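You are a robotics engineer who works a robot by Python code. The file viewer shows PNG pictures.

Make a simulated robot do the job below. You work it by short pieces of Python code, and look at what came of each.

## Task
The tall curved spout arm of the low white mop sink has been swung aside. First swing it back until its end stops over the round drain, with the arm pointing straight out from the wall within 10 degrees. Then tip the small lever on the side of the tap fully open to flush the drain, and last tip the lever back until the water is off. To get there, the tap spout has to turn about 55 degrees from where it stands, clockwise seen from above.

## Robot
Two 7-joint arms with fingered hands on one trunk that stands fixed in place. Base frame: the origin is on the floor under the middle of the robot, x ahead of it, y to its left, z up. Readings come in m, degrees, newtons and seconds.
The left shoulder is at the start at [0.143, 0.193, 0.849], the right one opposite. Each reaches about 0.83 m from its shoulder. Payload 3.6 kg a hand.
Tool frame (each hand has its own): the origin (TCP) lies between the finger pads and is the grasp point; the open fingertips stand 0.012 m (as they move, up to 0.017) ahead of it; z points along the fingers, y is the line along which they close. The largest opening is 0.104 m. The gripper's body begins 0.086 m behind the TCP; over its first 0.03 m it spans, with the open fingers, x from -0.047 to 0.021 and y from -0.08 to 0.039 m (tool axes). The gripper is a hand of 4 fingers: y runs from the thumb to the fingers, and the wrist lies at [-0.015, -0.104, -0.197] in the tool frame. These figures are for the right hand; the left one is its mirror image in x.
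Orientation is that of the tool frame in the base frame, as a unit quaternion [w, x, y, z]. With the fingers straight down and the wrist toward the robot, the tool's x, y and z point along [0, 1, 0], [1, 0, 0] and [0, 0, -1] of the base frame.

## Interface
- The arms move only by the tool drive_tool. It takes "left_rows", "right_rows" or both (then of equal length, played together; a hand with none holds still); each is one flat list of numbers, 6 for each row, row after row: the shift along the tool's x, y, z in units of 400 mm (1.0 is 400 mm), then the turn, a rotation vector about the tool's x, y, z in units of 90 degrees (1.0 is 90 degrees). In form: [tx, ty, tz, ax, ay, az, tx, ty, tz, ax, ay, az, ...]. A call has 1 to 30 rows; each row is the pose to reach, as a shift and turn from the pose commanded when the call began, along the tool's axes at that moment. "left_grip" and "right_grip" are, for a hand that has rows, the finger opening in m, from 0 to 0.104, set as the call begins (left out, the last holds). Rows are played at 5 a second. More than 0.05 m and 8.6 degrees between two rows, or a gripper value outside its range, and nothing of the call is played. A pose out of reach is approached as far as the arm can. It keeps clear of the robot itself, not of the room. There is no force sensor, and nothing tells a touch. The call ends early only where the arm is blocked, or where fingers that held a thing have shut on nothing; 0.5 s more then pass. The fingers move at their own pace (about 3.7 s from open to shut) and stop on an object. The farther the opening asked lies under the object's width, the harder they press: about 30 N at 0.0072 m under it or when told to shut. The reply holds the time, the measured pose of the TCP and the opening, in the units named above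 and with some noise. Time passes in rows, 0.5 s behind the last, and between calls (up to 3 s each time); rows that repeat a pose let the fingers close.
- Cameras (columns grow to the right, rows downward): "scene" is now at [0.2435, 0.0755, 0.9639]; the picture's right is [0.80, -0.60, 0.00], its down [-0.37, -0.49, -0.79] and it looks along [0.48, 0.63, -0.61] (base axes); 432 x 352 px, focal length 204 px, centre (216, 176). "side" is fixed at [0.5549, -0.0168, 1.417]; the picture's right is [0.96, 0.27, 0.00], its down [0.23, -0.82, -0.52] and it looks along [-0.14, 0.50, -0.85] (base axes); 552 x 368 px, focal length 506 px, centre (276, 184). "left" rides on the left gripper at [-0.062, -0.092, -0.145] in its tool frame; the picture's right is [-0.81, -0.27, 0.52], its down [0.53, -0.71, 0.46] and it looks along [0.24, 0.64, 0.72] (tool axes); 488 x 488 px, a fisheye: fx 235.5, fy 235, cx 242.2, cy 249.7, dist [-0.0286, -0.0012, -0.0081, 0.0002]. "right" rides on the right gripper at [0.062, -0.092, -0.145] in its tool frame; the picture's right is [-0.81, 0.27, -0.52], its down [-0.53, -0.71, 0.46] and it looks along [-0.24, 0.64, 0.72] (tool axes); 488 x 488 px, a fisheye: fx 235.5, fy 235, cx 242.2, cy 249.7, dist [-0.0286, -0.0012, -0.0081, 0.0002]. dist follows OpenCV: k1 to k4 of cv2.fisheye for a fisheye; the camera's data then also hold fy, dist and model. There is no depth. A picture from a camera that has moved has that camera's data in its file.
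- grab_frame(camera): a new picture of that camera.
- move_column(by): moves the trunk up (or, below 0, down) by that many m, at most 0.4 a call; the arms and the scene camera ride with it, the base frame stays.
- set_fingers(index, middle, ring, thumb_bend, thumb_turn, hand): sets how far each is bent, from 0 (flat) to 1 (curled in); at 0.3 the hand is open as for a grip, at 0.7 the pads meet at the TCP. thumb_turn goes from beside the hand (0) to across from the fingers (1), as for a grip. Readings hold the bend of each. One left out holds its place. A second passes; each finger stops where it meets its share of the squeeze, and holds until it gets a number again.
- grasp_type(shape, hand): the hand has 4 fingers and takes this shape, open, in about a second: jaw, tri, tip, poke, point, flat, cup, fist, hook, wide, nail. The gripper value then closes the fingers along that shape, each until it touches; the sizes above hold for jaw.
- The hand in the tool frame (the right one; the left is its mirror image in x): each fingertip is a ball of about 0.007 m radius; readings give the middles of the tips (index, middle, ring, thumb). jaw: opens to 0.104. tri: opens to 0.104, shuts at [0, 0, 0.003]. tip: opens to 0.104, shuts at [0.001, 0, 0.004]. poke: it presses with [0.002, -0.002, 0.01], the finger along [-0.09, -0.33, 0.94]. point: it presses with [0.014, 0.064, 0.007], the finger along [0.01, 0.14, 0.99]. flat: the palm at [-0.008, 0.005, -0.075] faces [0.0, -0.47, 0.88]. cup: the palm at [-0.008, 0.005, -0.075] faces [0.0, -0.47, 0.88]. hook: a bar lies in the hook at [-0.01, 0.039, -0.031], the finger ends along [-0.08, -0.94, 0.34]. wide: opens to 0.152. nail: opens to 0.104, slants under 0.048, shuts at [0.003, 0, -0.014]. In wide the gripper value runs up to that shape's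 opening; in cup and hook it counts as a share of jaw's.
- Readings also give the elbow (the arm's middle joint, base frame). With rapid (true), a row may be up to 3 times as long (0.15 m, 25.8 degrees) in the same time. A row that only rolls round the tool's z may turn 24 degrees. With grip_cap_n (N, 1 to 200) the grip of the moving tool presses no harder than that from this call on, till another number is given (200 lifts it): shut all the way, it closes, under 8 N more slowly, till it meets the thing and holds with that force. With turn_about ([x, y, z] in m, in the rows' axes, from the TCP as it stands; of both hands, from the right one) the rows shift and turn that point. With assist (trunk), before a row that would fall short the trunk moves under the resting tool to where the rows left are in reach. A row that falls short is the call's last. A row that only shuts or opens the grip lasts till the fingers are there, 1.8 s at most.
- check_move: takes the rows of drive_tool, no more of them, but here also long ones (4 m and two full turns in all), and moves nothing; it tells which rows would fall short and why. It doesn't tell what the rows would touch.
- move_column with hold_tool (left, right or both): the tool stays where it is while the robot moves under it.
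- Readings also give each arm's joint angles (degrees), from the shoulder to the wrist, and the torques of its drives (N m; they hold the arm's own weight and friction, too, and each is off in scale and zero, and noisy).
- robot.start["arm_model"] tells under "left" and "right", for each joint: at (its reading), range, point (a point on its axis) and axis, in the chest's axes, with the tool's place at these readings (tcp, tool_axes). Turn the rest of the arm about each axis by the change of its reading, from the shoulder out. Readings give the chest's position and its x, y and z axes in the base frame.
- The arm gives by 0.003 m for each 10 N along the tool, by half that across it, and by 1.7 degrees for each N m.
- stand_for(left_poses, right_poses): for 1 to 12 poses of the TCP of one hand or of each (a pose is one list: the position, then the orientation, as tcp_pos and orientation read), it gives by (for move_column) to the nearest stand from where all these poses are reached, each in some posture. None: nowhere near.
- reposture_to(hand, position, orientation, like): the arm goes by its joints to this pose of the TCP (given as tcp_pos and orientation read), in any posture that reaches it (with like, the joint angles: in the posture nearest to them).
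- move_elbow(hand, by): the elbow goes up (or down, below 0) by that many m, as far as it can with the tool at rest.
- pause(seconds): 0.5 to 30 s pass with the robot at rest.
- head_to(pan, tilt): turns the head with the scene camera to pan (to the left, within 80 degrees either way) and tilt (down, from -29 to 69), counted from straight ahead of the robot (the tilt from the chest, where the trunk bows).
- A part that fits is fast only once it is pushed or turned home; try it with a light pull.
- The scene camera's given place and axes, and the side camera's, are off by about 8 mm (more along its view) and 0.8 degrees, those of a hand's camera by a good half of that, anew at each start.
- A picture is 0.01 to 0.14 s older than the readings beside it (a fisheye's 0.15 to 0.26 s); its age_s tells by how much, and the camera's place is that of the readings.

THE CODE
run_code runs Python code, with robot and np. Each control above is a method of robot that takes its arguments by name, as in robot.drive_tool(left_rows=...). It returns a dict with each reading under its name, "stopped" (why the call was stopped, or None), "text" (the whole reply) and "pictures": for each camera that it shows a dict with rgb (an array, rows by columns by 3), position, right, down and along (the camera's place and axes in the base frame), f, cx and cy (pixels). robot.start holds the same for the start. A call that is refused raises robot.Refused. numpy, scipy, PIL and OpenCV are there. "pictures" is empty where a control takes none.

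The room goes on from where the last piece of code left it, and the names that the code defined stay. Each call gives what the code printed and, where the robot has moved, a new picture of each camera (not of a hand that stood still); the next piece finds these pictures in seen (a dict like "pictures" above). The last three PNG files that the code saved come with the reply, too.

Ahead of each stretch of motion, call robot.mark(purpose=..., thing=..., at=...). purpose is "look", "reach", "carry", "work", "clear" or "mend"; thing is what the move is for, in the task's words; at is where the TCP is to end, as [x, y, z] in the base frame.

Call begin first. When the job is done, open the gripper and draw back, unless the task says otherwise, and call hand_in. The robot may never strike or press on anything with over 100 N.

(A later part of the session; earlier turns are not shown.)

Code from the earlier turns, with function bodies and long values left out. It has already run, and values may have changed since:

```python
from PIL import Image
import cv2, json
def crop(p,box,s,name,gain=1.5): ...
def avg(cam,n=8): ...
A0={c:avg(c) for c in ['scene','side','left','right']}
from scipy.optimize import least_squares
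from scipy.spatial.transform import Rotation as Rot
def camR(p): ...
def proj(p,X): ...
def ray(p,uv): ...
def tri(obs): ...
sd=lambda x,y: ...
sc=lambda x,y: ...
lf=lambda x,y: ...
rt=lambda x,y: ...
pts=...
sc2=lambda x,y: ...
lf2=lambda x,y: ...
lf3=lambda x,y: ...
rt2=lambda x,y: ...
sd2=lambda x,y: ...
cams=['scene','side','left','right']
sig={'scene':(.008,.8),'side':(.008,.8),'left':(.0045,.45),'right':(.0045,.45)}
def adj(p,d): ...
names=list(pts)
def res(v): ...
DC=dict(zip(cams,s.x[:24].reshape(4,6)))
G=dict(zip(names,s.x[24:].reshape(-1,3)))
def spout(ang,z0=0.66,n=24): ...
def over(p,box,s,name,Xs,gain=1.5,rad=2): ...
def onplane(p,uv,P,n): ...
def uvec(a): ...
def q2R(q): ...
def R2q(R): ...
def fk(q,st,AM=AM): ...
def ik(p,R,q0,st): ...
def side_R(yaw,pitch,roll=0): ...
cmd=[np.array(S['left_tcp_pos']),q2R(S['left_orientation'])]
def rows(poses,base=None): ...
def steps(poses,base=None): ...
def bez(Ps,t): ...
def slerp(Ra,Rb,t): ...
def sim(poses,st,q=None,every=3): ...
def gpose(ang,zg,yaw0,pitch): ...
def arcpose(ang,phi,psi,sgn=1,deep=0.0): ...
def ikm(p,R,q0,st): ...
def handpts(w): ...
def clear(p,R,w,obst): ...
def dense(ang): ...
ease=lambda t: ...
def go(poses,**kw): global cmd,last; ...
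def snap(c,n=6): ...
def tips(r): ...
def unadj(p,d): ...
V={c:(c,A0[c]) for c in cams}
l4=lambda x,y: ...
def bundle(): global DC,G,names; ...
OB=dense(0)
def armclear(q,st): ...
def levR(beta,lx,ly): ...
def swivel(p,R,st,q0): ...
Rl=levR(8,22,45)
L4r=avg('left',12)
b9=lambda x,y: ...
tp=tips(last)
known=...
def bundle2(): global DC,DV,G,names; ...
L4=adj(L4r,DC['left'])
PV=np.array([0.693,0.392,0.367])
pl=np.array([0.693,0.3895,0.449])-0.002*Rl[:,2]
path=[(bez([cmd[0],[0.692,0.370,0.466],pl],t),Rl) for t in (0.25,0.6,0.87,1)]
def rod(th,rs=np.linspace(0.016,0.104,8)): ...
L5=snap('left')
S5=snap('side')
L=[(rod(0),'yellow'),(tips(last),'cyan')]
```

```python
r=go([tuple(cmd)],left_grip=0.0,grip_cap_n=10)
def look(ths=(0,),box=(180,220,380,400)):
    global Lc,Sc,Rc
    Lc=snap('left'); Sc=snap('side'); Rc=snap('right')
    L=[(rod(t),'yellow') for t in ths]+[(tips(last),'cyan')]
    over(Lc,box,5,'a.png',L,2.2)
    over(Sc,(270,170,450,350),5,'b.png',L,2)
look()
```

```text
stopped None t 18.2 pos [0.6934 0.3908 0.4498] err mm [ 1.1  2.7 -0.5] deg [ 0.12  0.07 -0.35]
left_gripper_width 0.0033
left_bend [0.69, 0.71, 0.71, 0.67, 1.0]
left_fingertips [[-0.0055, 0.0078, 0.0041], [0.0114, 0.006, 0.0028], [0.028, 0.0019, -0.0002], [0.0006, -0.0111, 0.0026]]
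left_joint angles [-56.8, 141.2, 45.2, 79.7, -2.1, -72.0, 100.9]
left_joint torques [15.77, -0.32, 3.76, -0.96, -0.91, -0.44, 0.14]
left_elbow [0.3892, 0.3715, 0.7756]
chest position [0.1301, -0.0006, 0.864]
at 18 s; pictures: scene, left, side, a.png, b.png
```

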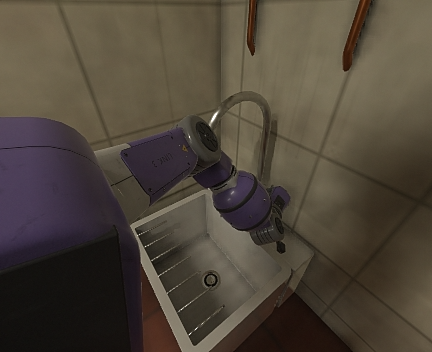

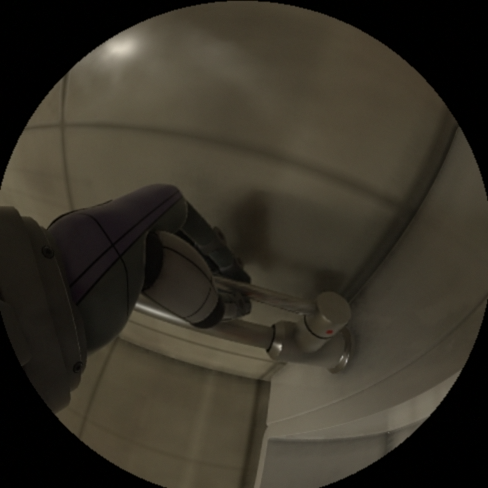

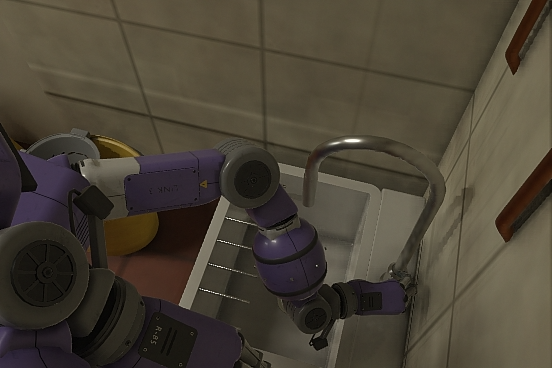

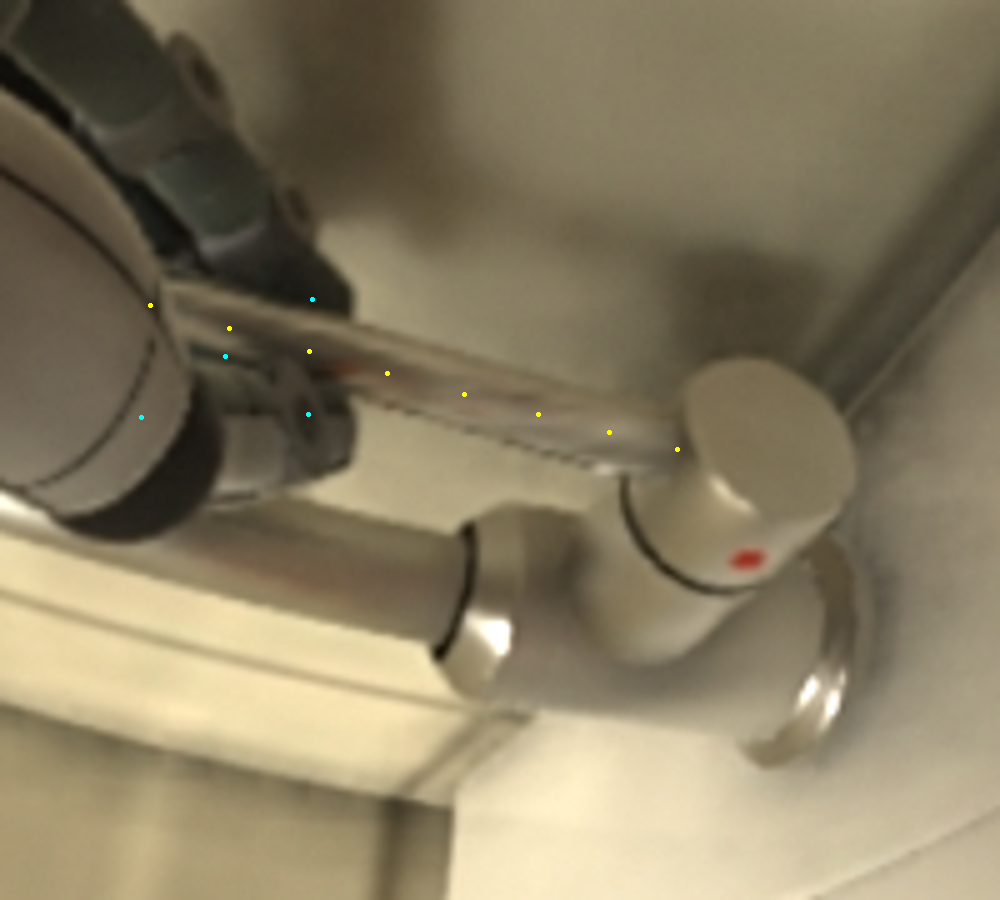

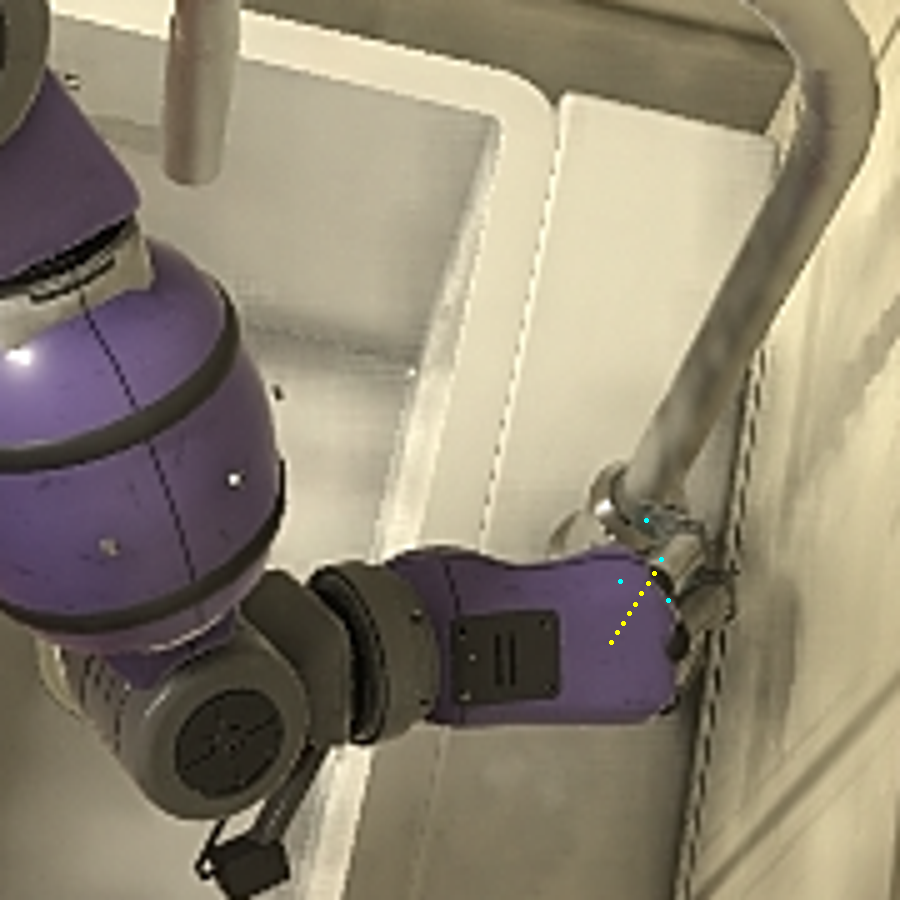

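```python
def lpose(th,k=0.5):
    return PV+Rot.from_rotvec([0,-np.radians(th),0]).apply(pl-PV), Rot.from_rotvec([0,-np.radians(th*k),0]).as_matrix()@Rl
print(robot.check_move(left_rows=rows([lpose(t) for t in range(5,65,5)]))['text'])
robot.mark(purpose='work',thing='lever',at=[float(x) for x in lpose(5)[0]])
r=go([lpose(2),lpose(5)])
look((0,5))
```

```text
left hand would fall short: row 9, 10, 11, 12 (row 9: joint 1, 2 at its end (1 is at the shoulder); short by 0.006 m and 2.0 degrees; another posture of the arm reaches the last pose; with assist the robot looks for a place from which the rows are in reach)
left fingertips at the last pose, as now bent (base frame): [[0.631, 0.387, 0.411], [0.62, 0.399, 0.416], [0.606, 0.409, 0.421], [0.616, 0.392, 0.398]]
stopped None t 19.1 pos [0.6866 0.39   0.4494] err mm [ 1.5  1.9 -0.5] deg [ 0.09  0.03 -0.25]
left_gripper_width 0.0026
left_bend [0.67, 0.71, 0.71, 0.68, 1.0]
left_fingertips [[-0.0054, 0.01, 0.0057], [0.0113, 0.0046, 0.0037], [0.028, 0.0019, -0.0002], [0.0013, -0.0089, 0.0021]]
left_joint angles [-58.0, 140.8, 45.1, 80.5, -4.6, -74.7, 103.7]
left_joint torques [13.19, 0.69, 3.19, 1.43, -0.54, -0.55, 0.08]
left_elbow [0.3877, 0.3742, 0.7659]
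chest position [0.1303, -0.0005, 0.864]
at 22 s; pictures: scene, left, side, a.png, b.png
```

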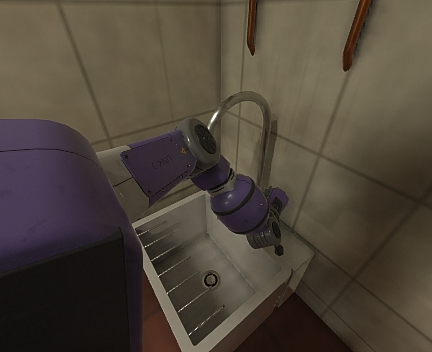

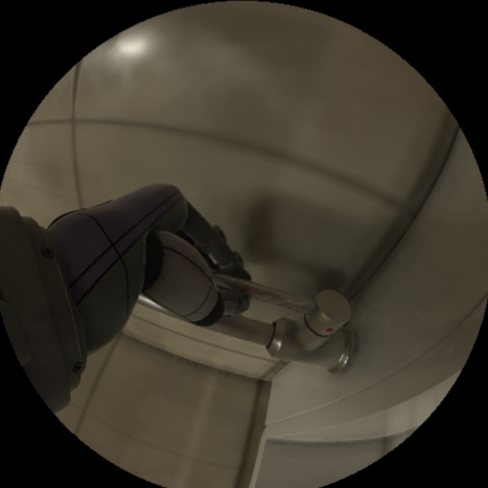

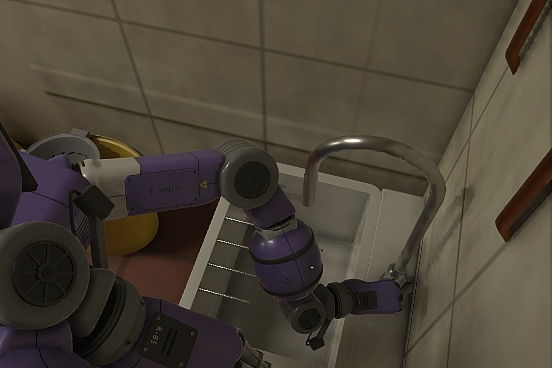

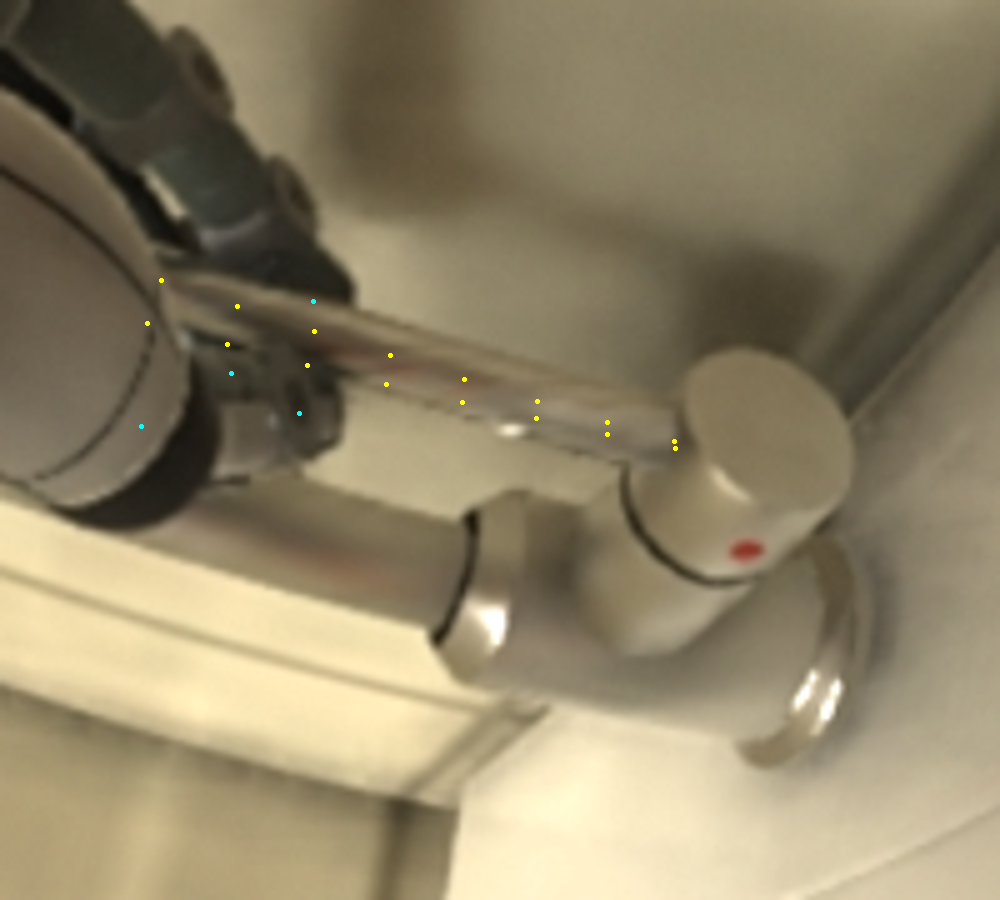

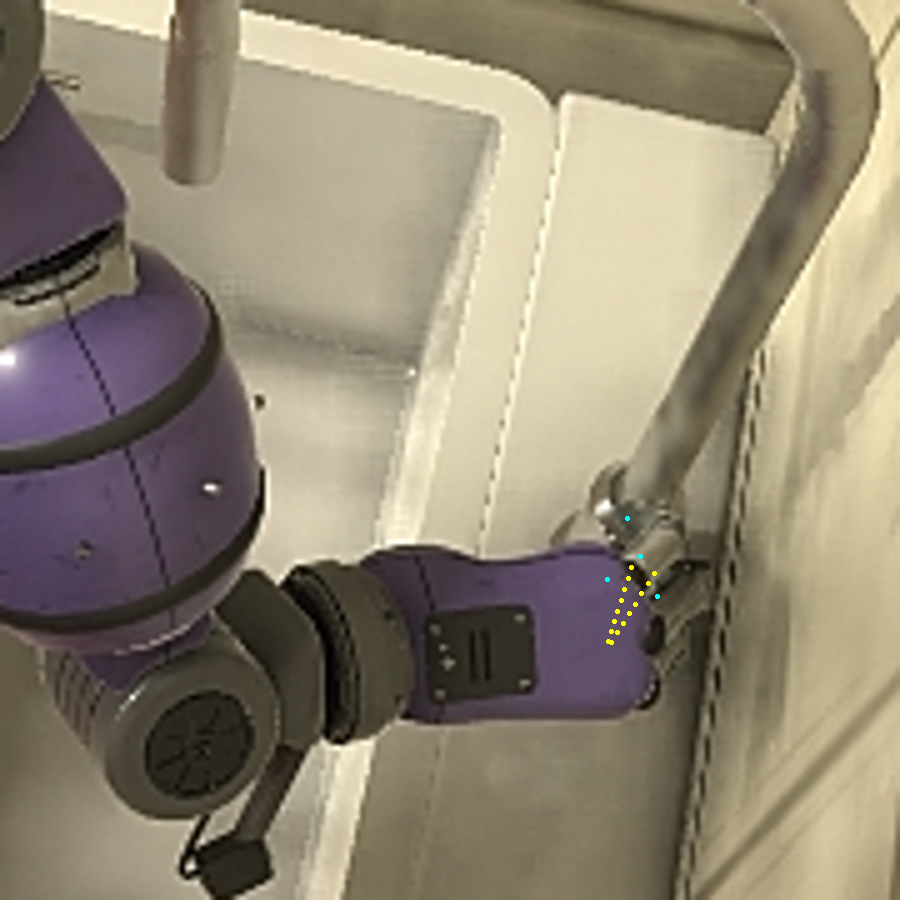

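```python
def rect(p,y=0.391,s=5000,xr=(0.60,0.74),zr=(0.33,0.49),gain=2.2):
    xs=np.arange(xr[0],xr[1],1/s); zs=np.arange(zr[1],zr[0],-1/s)
    X,Z=np.meshgrid(xs,zs); uv=proj(p,np.c_[X.ravel(),np.full(X.size,y),Z.ravel()]).reshape(*X.shape,2).astype(np.float32)-0.5
    im=cv2.remap(p['rgb'].astype(np.float32),uv[...,0],uv[...,1],cv2.INTER_CUBIC)
    im=np.clip(im*gain,0,255).astype(np.uint8)
    c=int((PV[0]-xr[0])*s); im[::4,c]=(255,255,0)
    return im
prev=adj(seen['left'],DC['left'])
Image.fromarray(np.hstack([rect(p,xr=(0.64,0.725)) for p in (L4,L5,Lc)])).save('a.png')
r=robot.grab_frame(camera='left'); print(r['text'])
```

```text
taken
at 25 s; pictures: a.png
```

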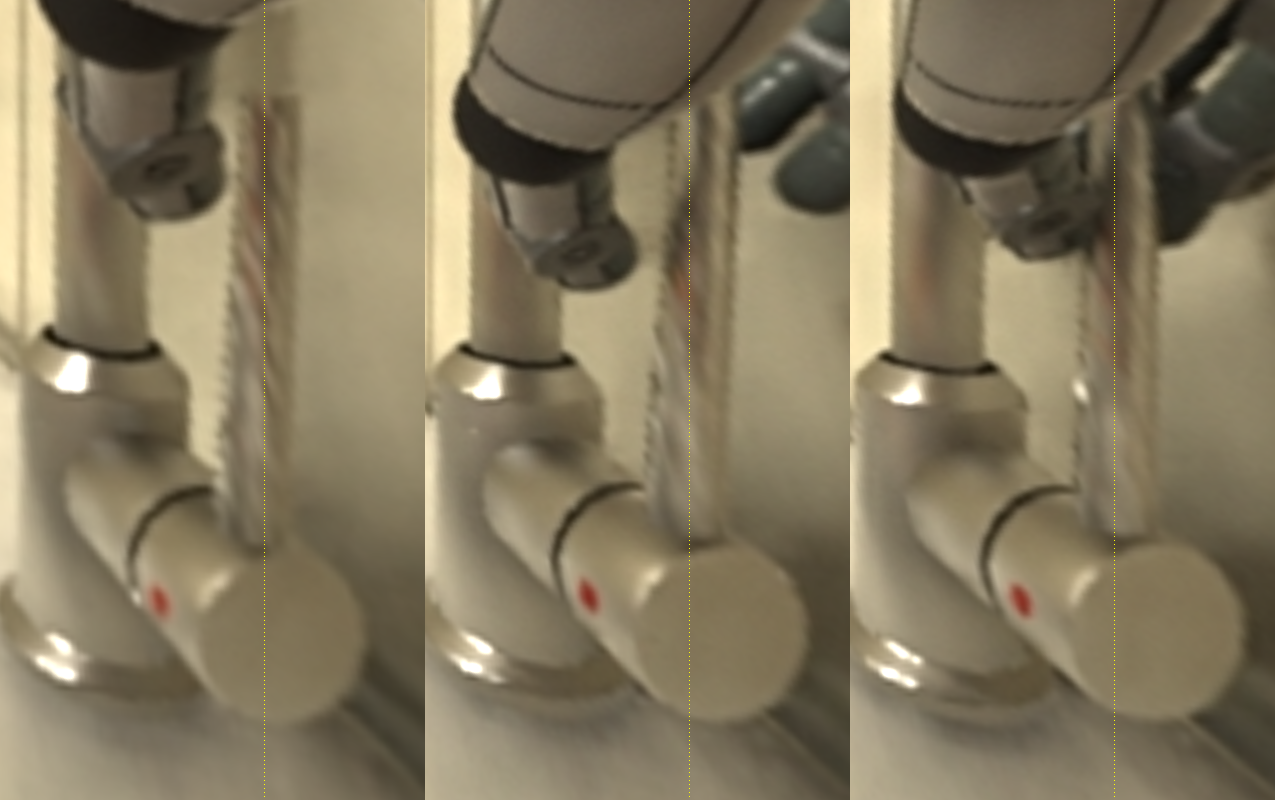

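```python
robot.mark(purpose='work',thing='lever',at=[float(x) for x in lpose(11)[0]])
Lp=Lc
r=go([lpose(8),lpose(11)])
look((0,11))
Image.fromarray(np.hstack([rect(p,xr=(0.64,0.725)) for p in (L5,Lp,Lc)])).save('c.png')
```

```text
stopped None t 26.1 pos [0.6803 0.3914 0.4491] err mm [3.9 3.3 0.5] deg [ 0.09  0.26 -0.33]
left_gripper_width 0.002
left_bend [0.67, 0.72, 0.71, 0.68, 1.0]
left_fingertips [[-0.0072, 0.009, 0.0056], [0.0113, 0.0026, 0.0016], [0.028, 0.0019, -0.0002], [-0.0001, -0.0085, 0.0018]]
left_joint angles [-59.4, 140.5, 44.9, 81.4, -7.5, -78.3, 106.8]
left_joint torques [11.67, 0.74, 2.69, 1.56, -0.58, -0.32, 0.12]
left_elbow [0.385, 0.3759, 0.7629]
chest position [0.1302, -0.0005, 0.864]
at 29 s; pictures: scene, left, side, a.png, b.png, c.png
```

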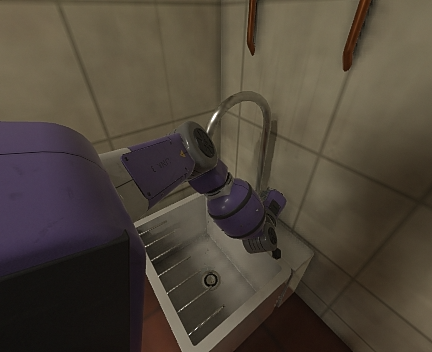

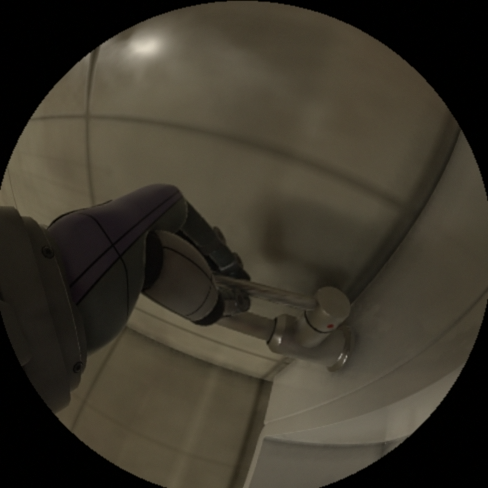

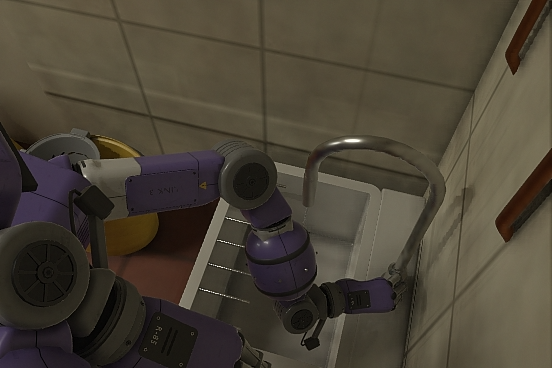

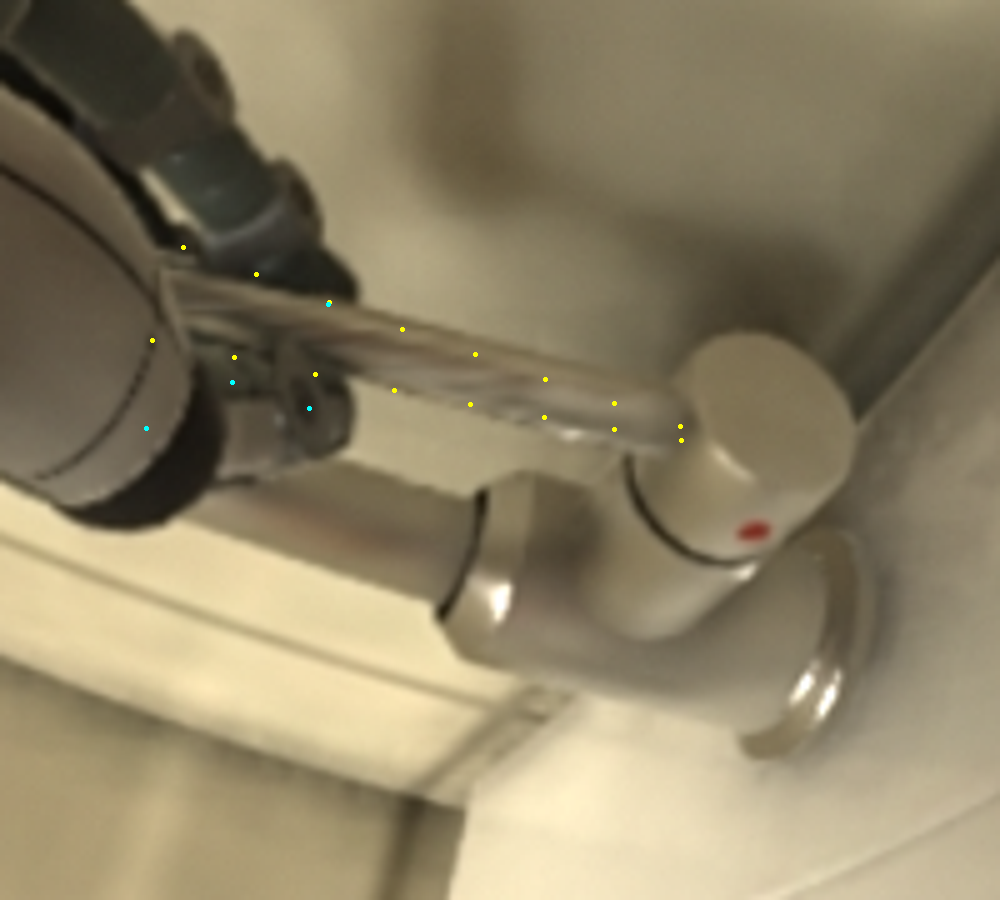

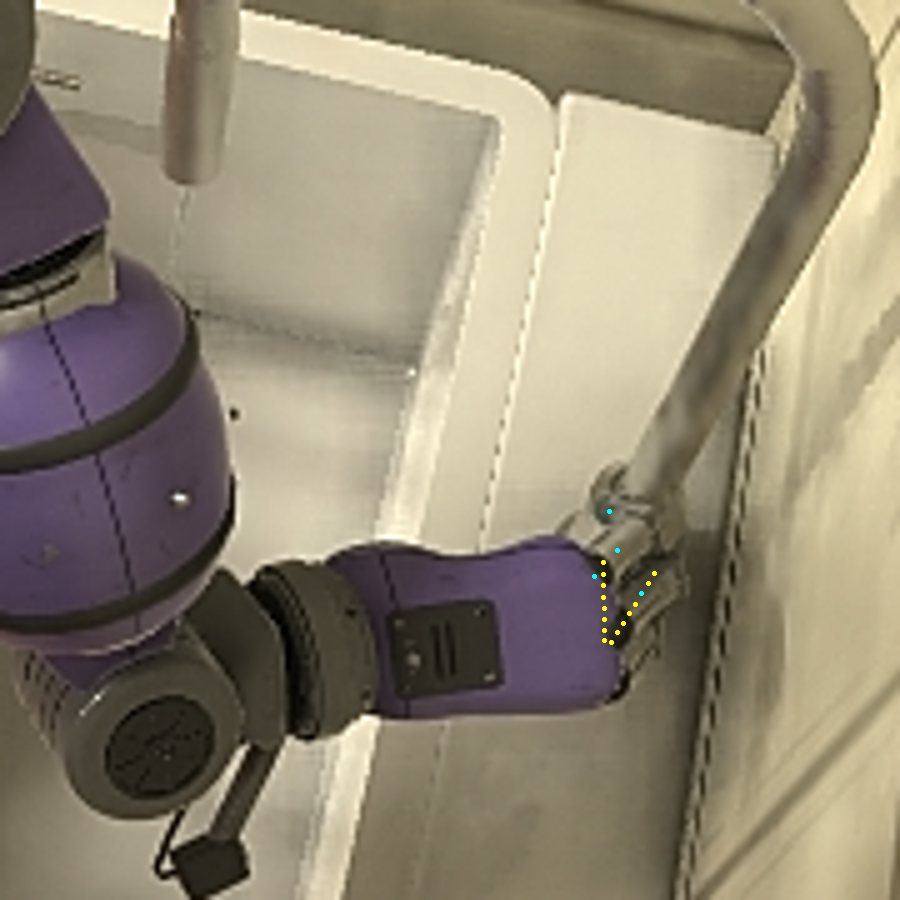

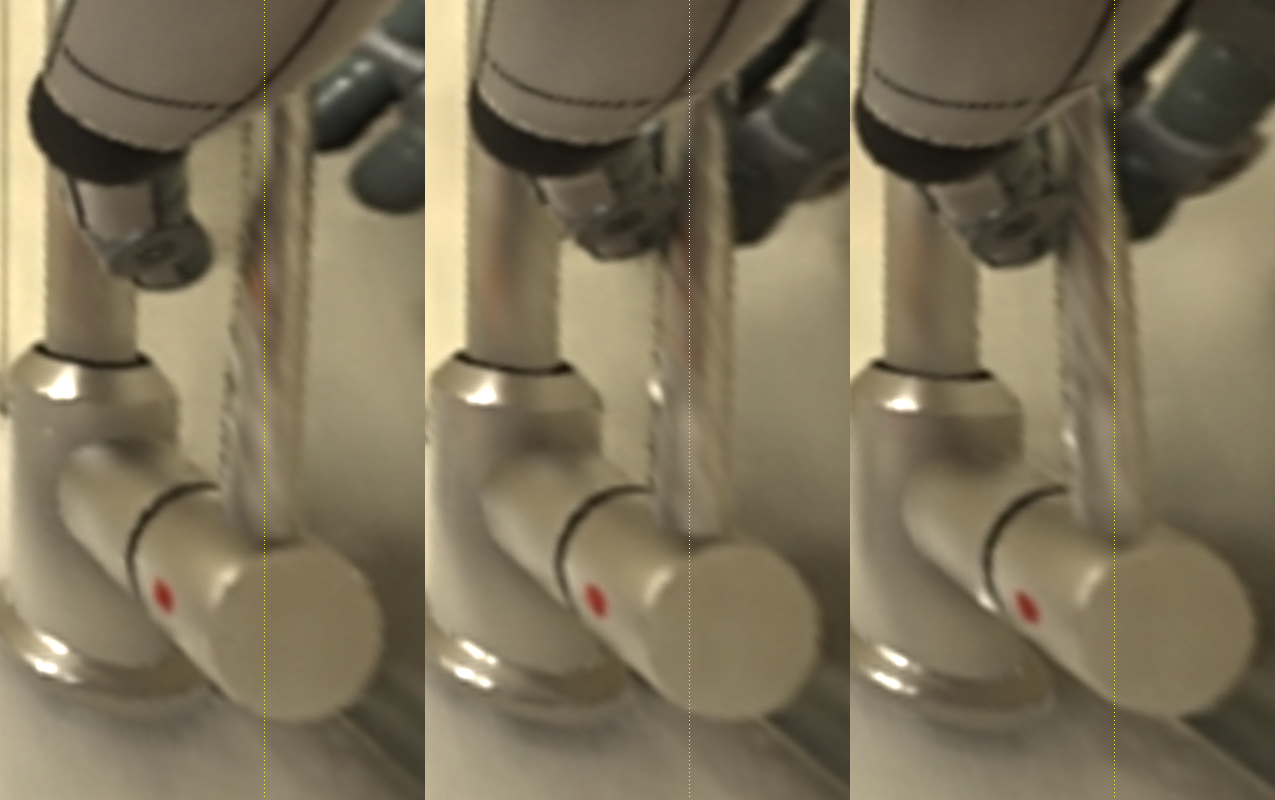

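```python
def lpose2(th,k,m=0.0):
    p=lpose(th)[0]; e=max(th-11,0)
    R=Rot.from_rotvec([0,-np.radians(min(th,11)*0.5+e*k),0]).as_matrix()@Rl
    ax=Rot.from_rotvec([0,-np.radians(th),0]).apply([0,0,1.])
    return p,Rot.from_rotvec(-ax*np.radians(e*m)).as_matrix()@R
for k,m in ((0,0),(0.2,0),(0.35,0),(0.35,0.2),(0.5,0.3)):
    P=[lpose2(t,k,m) for t in range(15,80,5)]
    print(k,m,robot.check_move(left_rows=rows(P))['text'].split('\n')[0][:110])
    q=np.array(last['left_joint angles'])
    for i,(p,R) in enumerate(P):
        q,e=ik(p,R,q,last)
        if i in(4,7,10): print('   ',15+5*i,q.round(0),round(e,1),round(armclear(q,last),3),np.round(clear(p,R,0.005,OB),3))
```

```text
0 0 every row is in reach
    35 [-61. 139.  43.  86. -10. -83. 109.] 0.0 0.061 [0.046 0.079 0.093]
    50 [-64. 139.  43.  86. -11. -85. 111.] 0.0 0.067 [0.059 0.095 0.078]
    65 [-66. 141.  41.  84. -11. -86. 114.] 0.0 0.069 [0.069 0.106 0.06 ]
0.2 0 left hand would fall short: row 11, 12, 13 (row 11: joint 1, 2 at its end (1 is at the shoulder); short by 0.0
    35 [-64. 140.  44.  84. -13. -86. 113.] 0.0 0.065 [0.047 0.081 0.083]
    50 [-66. 142.  39.  82. -13. -91. 120.] 0.0 0.069 [0.061 0.099 0.062]
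    65 [-66. 147.  31.  80.  -9. -94. 128.] 7.9 0.073 [0.072 0.112 0.038]
0.35 0 left hand would fall short: row 9, 10, 11, 12, 13 (row 9: joint 1, 2 at its end (1 is at the shoulder); short 
    35 [-66. 141.  44.  82. -15. -89. 116.] 0.0 0.068 [0.048 0.083 0.076]
    50 [-66. 147.  33.  79. -10. -96. 128.] 2.2 0.073 [0.063 0.102 0.051]
    65 [-66. 147.  30.  80. -10. -99. 134.] 27.5 0.073 [0.073 0.115 0.022]
0.35 0.2 left hand would fall short: row 8, 9, 10, 11, 12, 13 (row 8: joint 1, 2 at its end (1 is at the shoulder); sho
    35 [-66. 140.  42.  82. -19. -88. 116.] 0.0 0.065 [0.047 0.085 0.069]
    50 [-66. 147.  29.  78. -15. -97. 126.] 7.0 0.073 [0.062 0.103 0.037]
    65 [ -66.  147.   26.   80.  -16. -101.  129.] 39.0 0.072 [ 0.074  0.115 -0.001]
0.5 0.3 left hand would fall short: row 7, 8, 9, 10, 11, 12, 13 (row 7: joint 1, 2 at its end (1 is at the shoulder); 
    35 [-66. 143.  37.  79. -20. -92. 121.] 0.0 0.066 [0.048 0.087 0.059]
    50 [ -66.  147.   26.   78.  -18. -100.  130.] 23.2 0.071 [0.064 0.104 0.019]
    65 [ -66.  147.   23.   79.  -20. -106.  131.] 63.6 0.071 [ 0.076  0.116 -0.026]
at 34 s; pictures: scene, side
```

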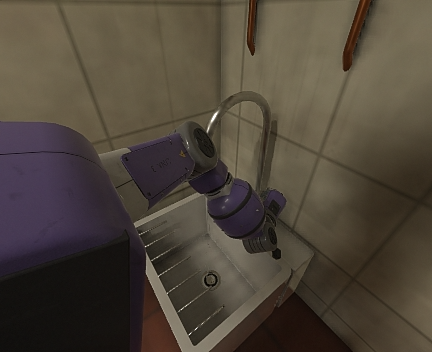

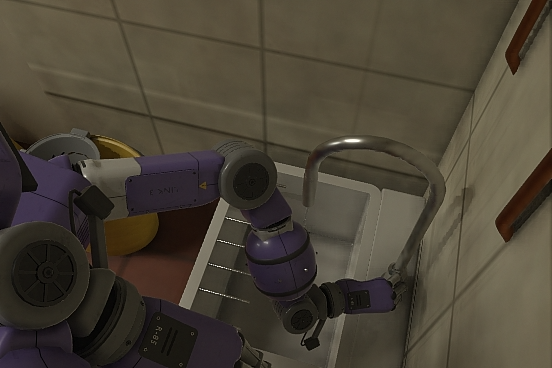

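```python
K=0.15
def lp(t): return lpose2(t,K)
def rect2(p,name='c.png'):
    s=5000;xr=(0.58,0.73);zr=(0.335,0.485)
    im=rect(p,s=s,xr=xr,zr=zr).copy()
    for t in range(0,91,10):
        for r_ in np.linspace(0.02,0.11,19):
            x=PV[0]-r_*np.sin(np.radians(t));z=PV[2]+r_*np.cos(np.radians(t))
            cv2.circle(im,(int((x-xr[0])*s),int((zr[1]-z)*s)),1,(0,255,255),-1)
    return im
robot.mark(purpose='work',thing='lever',at=[float(x) for x in lp(31)[0]])
Lp=Lc
r=go([lp(t) for t in (14,19,24,28,31)])
look((0,31))
Image.fromarray(np.hstack([rect2(Lp),rect2(Lc)])).save('c.png')
```

```text
stopped None t 35.3 pos [0.6528 0.3909 0.4409] err mm [3.3 2.8 2.9] deg [-0.24  0.32 -0.5 ]
left_gripper_width 0.0022
left_bend [0.66, 0.71, 0.71, 0.69, 1.0]
left_fingertips [[-0.0072, 0.011, 0.0053], [0.0099, 0.0038, 0.001], [0.028, 0.0019, -0.0002], [0.0, -0.0072, 0.0019]]
left_joint angles [-62.3, 139.3, 44.1, 84.1, -11.7, -84.4, 111.0]
left_joint torques [8.71, 0.54, 0.84, 2.62, 0.02, 0.52, 0.1]
left_elbow [0.3749, 0.3811, 0.7518]
chest position [0.1298, -0.0008, 0.8641]
at 36 s; pictures: scene, left, side, a.png, b.png, c.png
```

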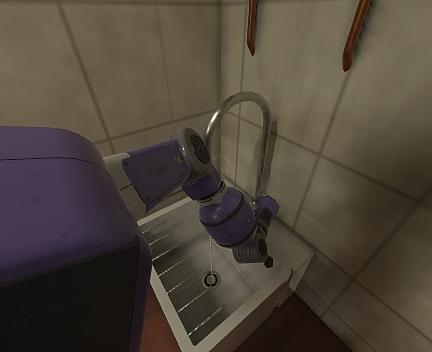

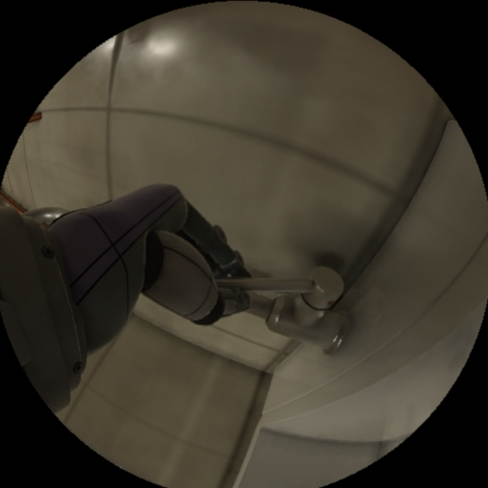

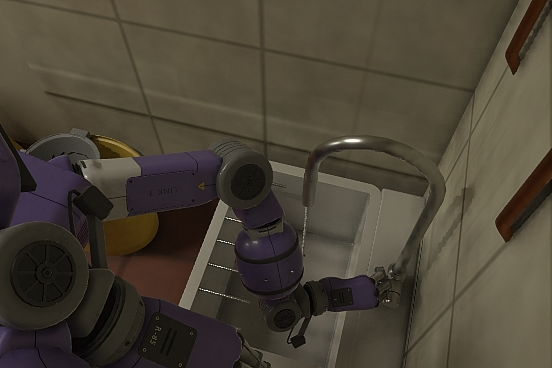

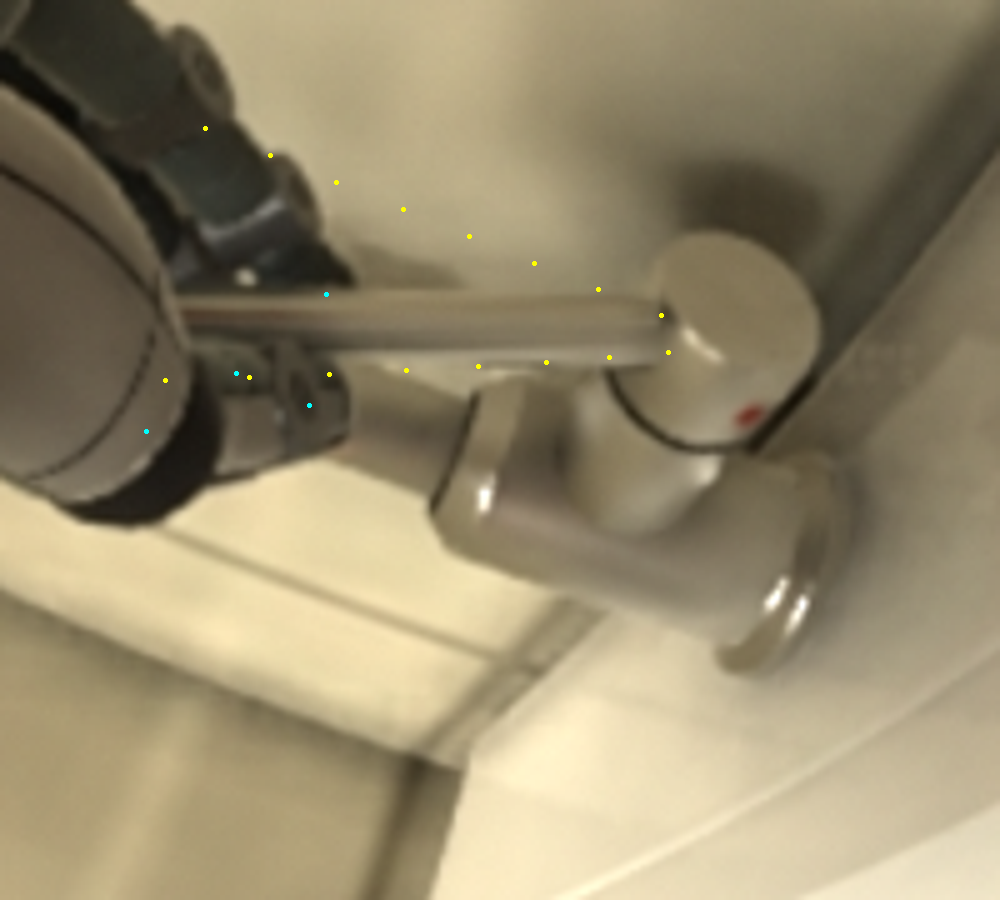

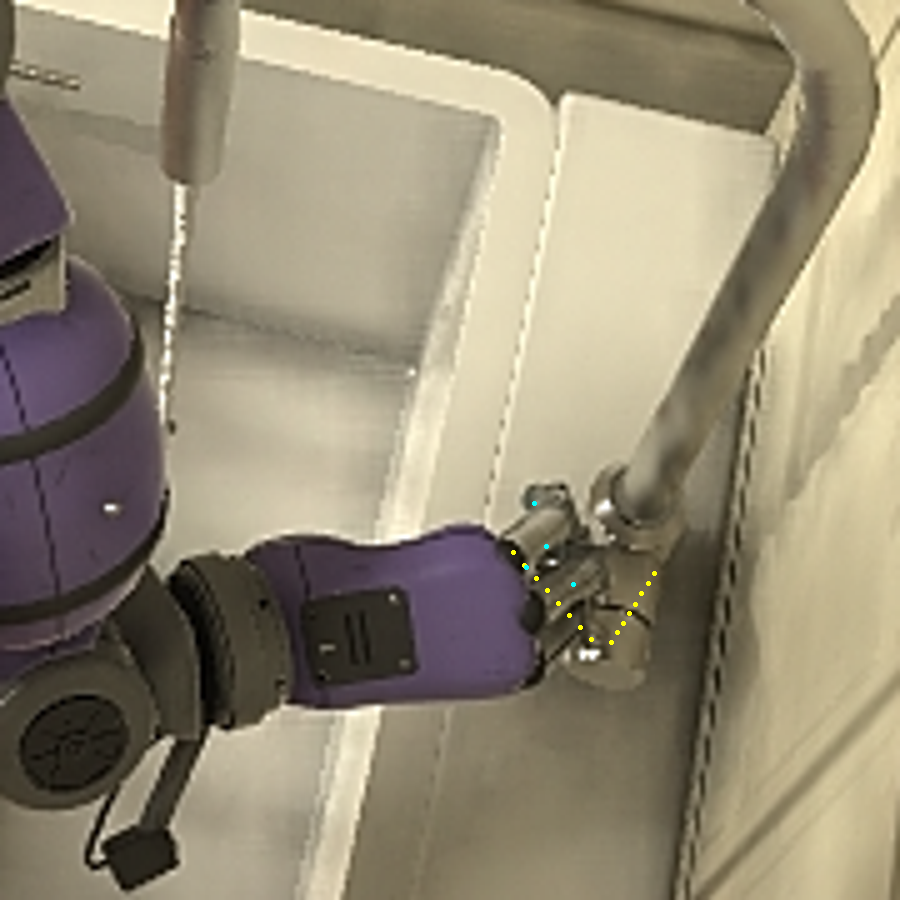

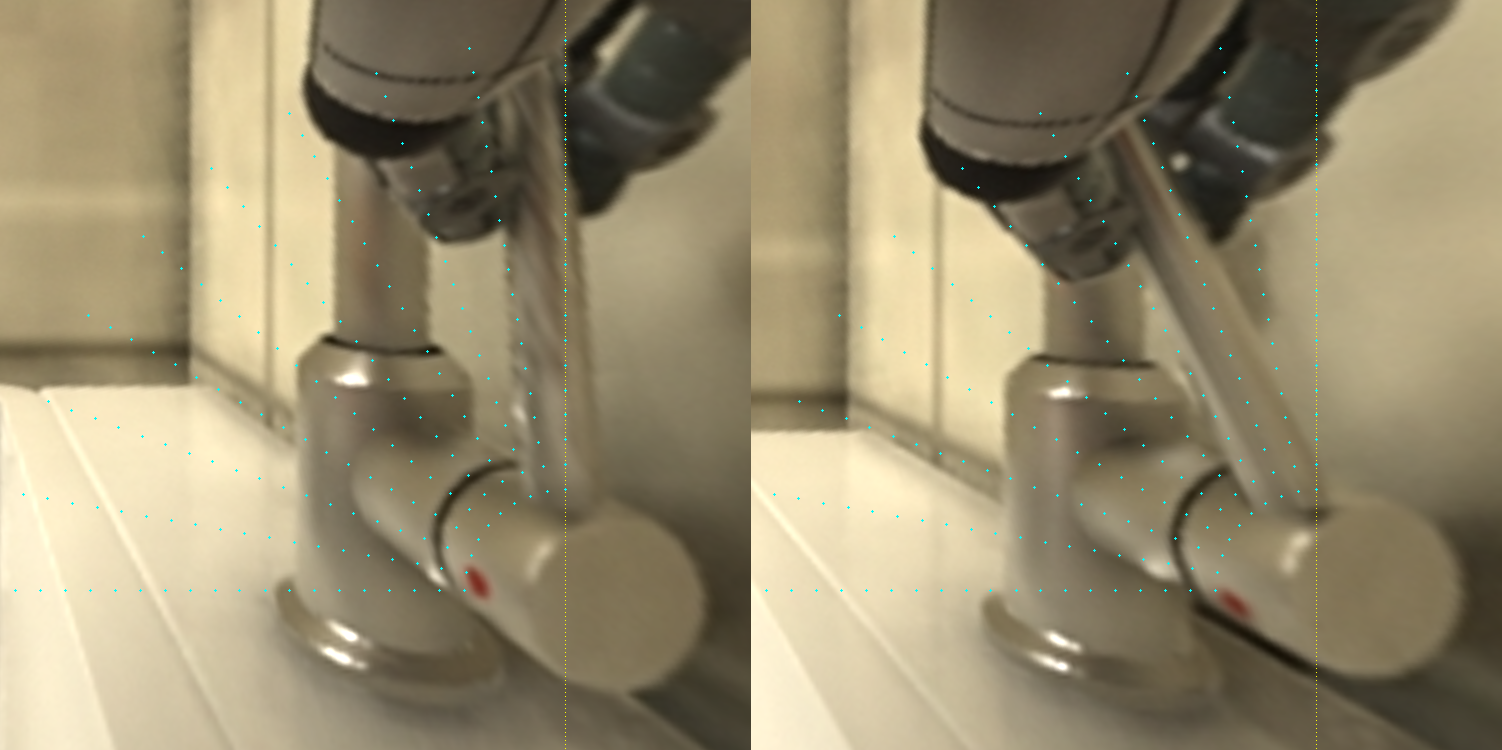

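```python
robot.mark(purpose='work',thing='lever',at=[float(x) for x in lp(38)[0]])
Lp=Lc
r=go([lp(t) for t in (34.5,38)])
look((38,))
Image.fromarray(np.hstack([rect2(Lp),rect2(Lc)])).save('c.png')
```

```text
stopped None t 36.3 pos [0.643  0.3909 0.4354] err mm [1.8 2.8 3.2] deg [-0.19  0.53 -0.53]
left_gripper_width 0.0019
left_bend [0.66, 0.71, 0.71, 0.69, 1.0]
left_fingertips [[-0.0072, 0.011, 0.0053], [0.0099, 0.0038, 0.001], [0.028, 0.0019, -0.0002], [0.0001, -0.0078, 0.0017]]
left_joint angles [-63.7, 139.3, 43.8, 84.3, -12.9, -86.5, 112.5]
left_joint torques [8.07, -0.11, 0.94, 2.35, 0.19, 0.71, 0.07]
left_elbow [0.372, 0.3807, 0.7465]
chest position [0.1297, -0.0008, 0.8641]
at 36 s; pictures: scene, left, side, a.png, b.png, c.png
```

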